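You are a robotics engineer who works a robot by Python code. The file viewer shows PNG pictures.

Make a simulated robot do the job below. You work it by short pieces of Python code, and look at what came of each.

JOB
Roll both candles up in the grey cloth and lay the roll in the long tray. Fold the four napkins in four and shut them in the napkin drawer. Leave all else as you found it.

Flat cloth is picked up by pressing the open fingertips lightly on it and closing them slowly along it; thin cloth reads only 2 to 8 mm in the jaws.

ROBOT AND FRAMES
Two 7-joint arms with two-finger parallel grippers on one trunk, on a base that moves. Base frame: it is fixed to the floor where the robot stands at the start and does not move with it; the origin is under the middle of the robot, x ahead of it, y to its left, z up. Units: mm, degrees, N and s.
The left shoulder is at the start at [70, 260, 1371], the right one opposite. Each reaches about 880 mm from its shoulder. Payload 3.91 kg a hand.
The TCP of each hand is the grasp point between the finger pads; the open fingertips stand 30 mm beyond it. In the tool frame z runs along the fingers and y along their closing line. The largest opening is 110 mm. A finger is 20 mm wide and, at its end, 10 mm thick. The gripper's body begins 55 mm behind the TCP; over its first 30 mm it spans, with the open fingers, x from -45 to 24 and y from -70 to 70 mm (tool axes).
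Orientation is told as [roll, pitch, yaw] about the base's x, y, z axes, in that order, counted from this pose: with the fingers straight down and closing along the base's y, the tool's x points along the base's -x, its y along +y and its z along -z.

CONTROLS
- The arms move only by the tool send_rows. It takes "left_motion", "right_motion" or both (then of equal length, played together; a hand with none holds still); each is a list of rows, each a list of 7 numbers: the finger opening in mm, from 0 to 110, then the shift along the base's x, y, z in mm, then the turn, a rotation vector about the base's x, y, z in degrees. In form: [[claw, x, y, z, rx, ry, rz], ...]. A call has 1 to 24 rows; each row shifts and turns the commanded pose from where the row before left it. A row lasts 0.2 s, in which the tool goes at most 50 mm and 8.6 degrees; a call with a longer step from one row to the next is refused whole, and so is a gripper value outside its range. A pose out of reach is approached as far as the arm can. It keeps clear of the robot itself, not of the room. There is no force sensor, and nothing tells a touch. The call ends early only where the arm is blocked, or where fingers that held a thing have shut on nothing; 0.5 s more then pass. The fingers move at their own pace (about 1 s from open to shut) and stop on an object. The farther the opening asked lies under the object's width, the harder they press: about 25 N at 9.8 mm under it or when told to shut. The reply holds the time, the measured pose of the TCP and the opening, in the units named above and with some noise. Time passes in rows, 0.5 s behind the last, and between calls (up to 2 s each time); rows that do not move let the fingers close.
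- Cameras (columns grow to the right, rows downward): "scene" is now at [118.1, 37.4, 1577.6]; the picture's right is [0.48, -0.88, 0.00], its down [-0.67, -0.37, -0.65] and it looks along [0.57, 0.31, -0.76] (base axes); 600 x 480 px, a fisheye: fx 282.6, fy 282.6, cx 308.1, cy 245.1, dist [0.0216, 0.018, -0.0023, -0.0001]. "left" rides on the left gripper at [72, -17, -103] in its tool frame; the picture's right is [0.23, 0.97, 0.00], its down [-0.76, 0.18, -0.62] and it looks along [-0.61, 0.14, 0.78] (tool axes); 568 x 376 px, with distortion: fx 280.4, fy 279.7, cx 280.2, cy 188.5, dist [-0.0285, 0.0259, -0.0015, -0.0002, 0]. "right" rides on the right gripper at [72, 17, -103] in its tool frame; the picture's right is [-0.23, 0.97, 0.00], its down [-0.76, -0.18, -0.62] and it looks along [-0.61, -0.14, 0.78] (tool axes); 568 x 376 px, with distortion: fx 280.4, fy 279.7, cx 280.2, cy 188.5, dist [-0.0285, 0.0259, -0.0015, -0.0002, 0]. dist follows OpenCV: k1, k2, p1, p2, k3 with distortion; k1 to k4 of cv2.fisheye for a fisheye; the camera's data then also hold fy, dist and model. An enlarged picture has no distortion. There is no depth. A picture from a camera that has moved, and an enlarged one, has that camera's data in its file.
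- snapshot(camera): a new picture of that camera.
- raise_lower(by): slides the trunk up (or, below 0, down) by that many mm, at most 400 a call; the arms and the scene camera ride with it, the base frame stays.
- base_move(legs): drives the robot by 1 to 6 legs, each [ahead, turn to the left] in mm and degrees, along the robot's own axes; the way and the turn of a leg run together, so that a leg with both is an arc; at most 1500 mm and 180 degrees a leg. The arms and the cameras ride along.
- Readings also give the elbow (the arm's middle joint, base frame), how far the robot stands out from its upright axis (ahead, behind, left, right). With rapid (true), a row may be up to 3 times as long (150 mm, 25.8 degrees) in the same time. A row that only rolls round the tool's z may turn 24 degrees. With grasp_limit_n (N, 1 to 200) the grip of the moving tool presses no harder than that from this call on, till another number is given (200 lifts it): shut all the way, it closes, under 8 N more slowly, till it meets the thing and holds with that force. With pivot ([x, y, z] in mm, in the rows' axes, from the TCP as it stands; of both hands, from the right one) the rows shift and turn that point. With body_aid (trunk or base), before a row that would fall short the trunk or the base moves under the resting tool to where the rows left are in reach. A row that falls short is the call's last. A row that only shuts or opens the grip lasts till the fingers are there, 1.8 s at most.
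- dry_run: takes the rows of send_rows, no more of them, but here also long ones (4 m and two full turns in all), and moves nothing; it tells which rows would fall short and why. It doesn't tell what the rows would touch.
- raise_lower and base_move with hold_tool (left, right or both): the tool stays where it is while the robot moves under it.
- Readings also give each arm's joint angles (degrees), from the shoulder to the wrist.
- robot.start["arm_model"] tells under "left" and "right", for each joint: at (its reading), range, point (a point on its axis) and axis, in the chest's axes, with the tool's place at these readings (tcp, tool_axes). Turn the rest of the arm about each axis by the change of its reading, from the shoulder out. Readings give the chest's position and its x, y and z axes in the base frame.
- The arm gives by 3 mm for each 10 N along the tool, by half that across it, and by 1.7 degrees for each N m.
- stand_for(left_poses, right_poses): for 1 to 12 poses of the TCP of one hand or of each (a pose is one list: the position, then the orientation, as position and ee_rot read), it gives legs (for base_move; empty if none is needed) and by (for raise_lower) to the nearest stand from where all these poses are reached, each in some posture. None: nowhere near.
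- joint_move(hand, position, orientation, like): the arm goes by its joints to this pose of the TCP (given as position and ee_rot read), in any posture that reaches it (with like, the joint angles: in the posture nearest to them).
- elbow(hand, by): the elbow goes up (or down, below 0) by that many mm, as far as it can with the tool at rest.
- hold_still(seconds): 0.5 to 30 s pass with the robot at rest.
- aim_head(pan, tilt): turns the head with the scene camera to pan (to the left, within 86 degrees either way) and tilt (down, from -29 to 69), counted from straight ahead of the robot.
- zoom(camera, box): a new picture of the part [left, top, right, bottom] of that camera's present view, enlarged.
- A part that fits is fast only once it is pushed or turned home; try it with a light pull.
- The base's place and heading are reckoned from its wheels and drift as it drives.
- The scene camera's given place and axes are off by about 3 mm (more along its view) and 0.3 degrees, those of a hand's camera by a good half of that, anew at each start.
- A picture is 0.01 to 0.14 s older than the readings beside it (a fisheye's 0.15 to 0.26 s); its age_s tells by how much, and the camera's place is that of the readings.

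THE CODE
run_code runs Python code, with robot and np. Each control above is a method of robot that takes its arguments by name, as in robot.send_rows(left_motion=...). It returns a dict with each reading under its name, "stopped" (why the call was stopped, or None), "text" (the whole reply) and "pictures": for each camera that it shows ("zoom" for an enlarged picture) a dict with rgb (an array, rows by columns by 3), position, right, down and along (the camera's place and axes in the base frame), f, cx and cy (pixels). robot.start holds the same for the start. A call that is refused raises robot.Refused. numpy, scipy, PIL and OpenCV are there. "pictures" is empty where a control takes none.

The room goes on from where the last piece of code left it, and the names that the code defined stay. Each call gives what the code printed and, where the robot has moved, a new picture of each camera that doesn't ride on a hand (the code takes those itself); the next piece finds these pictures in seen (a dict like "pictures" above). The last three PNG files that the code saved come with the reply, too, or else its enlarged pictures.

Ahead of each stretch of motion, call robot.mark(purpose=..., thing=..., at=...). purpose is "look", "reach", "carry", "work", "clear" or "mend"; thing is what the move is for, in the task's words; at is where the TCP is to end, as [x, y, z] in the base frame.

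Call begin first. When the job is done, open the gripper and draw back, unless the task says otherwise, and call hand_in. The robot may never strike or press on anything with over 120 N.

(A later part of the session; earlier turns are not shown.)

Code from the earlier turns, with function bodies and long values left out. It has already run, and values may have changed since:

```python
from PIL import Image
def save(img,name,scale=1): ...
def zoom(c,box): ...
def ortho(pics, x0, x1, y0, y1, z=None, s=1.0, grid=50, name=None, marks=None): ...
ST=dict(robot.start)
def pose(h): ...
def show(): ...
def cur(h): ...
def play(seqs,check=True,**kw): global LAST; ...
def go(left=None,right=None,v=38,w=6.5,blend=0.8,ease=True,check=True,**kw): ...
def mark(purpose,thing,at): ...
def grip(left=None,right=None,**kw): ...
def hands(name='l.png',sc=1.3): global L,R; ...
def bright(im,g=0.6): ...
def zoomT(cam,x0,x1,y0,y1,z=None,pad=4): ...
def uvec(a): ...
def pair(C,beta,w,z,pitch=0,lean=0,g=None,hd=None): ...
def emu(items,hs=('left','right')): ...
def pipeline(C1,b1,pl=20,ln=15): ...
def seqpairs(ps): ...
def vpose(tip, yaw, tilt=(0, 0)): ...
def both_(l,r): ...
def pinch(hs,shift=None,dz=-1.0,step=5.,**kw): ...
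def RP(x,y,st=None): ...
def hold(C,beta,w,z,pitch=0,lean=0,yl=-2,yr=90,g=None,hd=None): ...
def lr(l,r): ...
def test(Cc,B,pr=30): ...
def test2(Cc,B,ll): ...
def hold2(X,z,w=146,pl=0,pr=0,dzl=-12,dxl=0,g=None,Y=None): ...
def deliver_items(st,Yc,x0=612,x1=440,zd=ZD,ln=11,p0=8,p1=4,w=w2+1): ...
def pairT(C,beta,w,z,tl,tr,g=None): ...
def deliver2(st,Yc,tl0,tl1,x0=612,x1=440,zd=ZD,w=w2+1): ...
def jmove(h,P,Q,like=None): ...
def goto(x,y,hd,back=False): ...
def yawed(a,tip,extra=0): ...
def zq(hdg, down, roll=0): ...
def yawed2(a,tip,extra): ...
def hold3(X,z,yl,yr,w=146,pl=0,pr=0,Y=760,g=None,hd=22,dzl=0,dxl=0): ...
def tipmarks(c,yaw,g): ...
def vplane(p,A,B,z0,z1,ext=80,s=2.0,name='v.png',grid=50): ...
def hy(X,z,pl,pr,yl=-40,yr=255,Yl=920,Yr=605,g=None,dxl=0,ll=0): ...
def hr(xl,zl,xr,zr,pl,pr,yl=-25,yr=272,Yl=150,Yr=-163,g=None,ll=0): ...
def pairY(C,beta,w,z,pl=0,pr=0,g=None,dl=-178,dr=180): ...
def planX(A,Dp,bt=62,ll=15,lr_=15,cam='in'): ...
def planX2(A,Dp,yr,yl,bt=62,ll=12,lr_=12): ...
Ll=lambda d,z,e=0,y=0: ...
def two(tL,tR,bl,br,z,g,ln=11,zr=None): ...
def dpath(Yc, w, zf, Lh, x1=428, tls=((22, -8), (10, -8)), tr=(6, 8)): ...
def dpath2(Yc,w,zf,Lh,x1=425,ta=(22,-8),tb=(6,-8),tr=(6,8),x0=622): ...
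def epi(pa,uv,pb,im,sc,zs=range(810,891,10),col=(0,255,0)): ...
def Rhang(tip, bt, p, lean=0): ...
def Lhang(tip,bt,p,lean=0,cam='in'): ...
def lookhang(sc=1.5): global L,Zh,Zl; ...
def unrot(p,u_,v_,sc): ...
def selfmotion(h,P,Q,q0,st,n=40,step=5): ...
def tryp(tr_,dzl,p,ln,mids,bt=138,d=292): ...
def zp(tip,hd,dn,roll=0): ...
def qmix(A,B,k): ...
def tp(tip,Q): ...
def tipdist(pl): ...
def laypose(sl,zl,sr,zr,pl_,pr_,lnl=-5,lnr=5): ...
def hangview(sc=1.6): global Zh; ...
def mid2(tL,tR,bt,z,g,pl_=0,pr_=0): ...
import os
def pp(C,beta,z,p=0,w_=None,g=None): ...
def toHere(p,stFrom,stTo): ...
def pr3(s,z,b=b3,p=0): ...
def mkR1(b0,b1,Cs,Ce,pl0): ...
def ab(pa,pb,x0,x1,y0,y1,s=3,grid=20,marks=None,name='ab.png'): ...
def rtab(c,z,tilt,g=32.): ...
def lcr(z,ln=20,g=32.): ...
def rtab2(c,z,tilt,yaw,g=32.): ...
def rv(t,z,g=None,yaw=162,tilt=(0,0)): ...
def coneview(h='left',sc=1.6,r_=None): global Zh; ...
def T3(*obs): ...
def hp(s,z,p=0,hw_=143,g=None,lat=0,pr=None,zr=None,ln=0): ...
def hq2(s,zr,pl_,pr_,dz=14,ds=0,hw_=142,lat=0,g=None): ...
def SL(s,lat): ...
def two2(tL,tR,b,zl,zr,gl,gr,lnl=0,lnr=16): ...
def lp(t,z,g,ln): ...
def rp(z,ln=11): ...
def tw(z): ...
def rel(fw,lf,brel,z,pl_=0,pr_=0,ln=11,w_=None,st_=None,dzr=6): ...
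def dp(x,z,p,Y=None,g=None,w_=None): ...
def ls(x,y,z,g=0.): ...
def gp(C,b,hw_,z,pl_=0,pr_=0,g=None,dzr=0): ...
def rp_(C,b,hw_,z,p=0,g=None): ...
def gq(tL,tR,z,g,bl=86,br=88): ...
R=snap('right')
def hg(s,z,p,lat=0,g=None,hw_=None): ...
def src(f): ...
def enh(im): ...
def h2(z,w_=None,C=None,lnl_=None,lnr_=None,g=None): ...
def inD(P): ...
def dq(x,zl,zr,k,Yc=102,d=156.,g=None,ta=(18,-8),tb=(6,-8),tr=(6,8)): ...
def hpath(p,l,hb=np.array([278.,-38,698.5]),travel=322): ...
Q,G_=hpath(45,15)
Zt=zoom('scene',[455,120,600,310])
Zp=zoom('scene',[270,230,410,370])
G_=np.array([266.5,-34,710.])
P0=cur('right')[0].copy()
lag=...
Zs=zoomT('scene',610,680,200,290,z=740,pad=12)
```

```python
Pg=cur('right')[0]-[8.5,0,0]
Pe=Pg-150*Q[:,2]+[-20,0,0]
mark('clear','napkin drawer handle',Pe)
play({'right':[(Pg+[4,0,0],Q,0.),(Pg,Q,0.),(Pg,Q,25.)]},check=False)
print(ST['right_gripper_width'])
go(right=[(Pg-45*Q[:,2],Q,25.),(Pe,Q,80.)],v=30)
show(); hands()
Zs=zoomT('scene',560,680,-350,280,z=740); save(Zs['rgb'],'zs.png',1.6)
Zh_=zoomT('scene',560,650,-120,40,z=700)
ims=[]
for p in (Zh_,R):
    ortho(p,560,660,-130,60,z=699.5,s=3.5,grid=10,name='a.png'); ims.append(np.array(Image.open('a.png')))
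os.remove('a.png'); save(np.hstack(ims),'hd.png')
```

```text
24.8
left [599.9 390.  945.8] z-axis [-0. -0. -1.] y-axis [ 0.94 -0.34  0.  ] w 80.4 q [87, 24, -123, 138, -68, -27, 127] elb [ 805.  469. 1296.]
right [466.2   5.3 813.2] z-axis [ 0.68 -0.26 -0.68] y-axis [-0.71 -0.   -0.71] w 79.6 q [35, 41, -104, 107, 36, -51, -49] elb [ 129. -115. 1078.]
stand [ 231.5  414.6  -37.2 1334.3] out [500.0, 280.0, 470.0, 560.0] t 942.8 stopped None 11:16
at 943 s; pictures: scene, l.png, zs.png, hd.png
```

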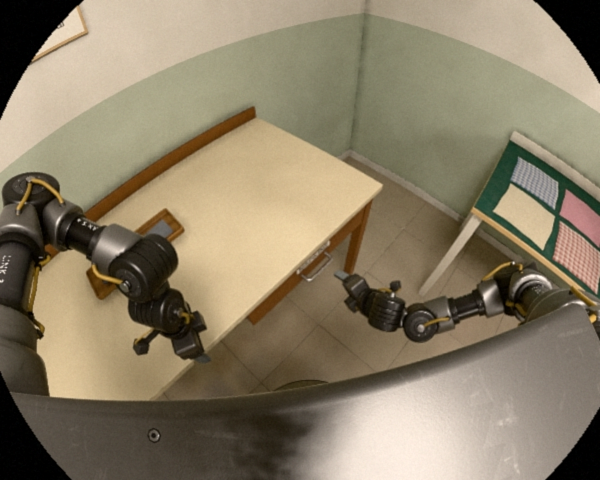

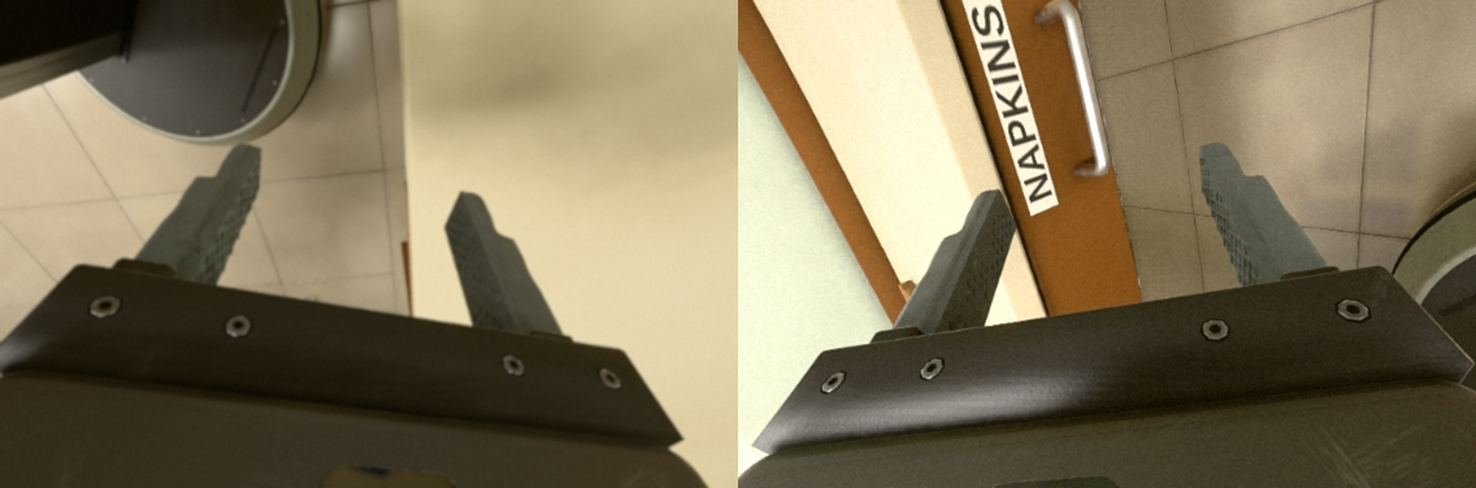

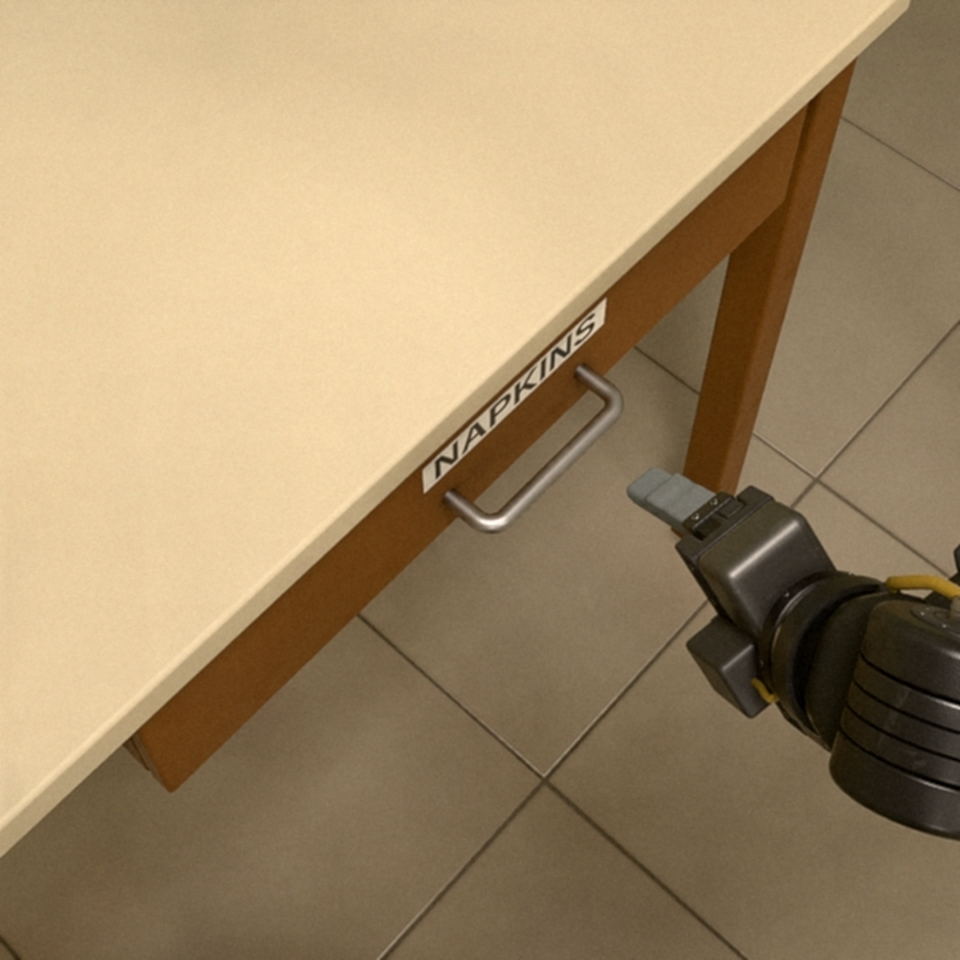

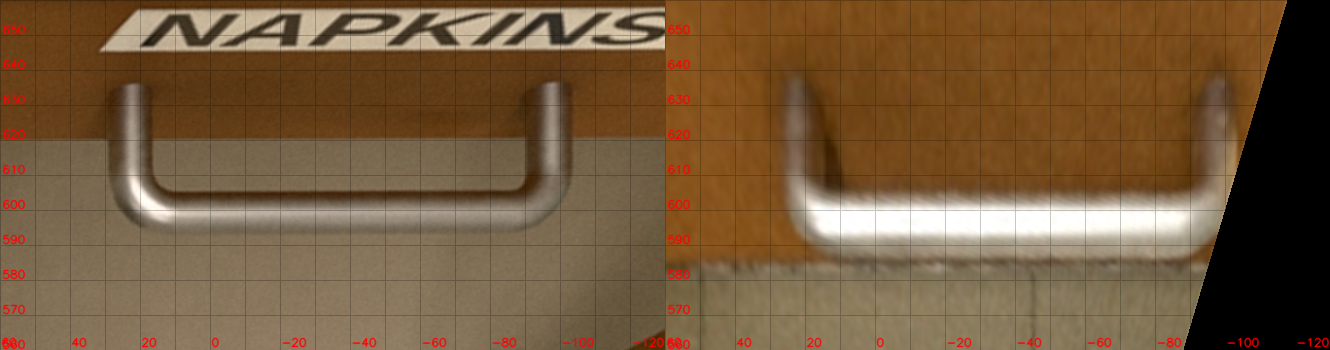

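Request:
hand_in()

```text
Handed in.
```

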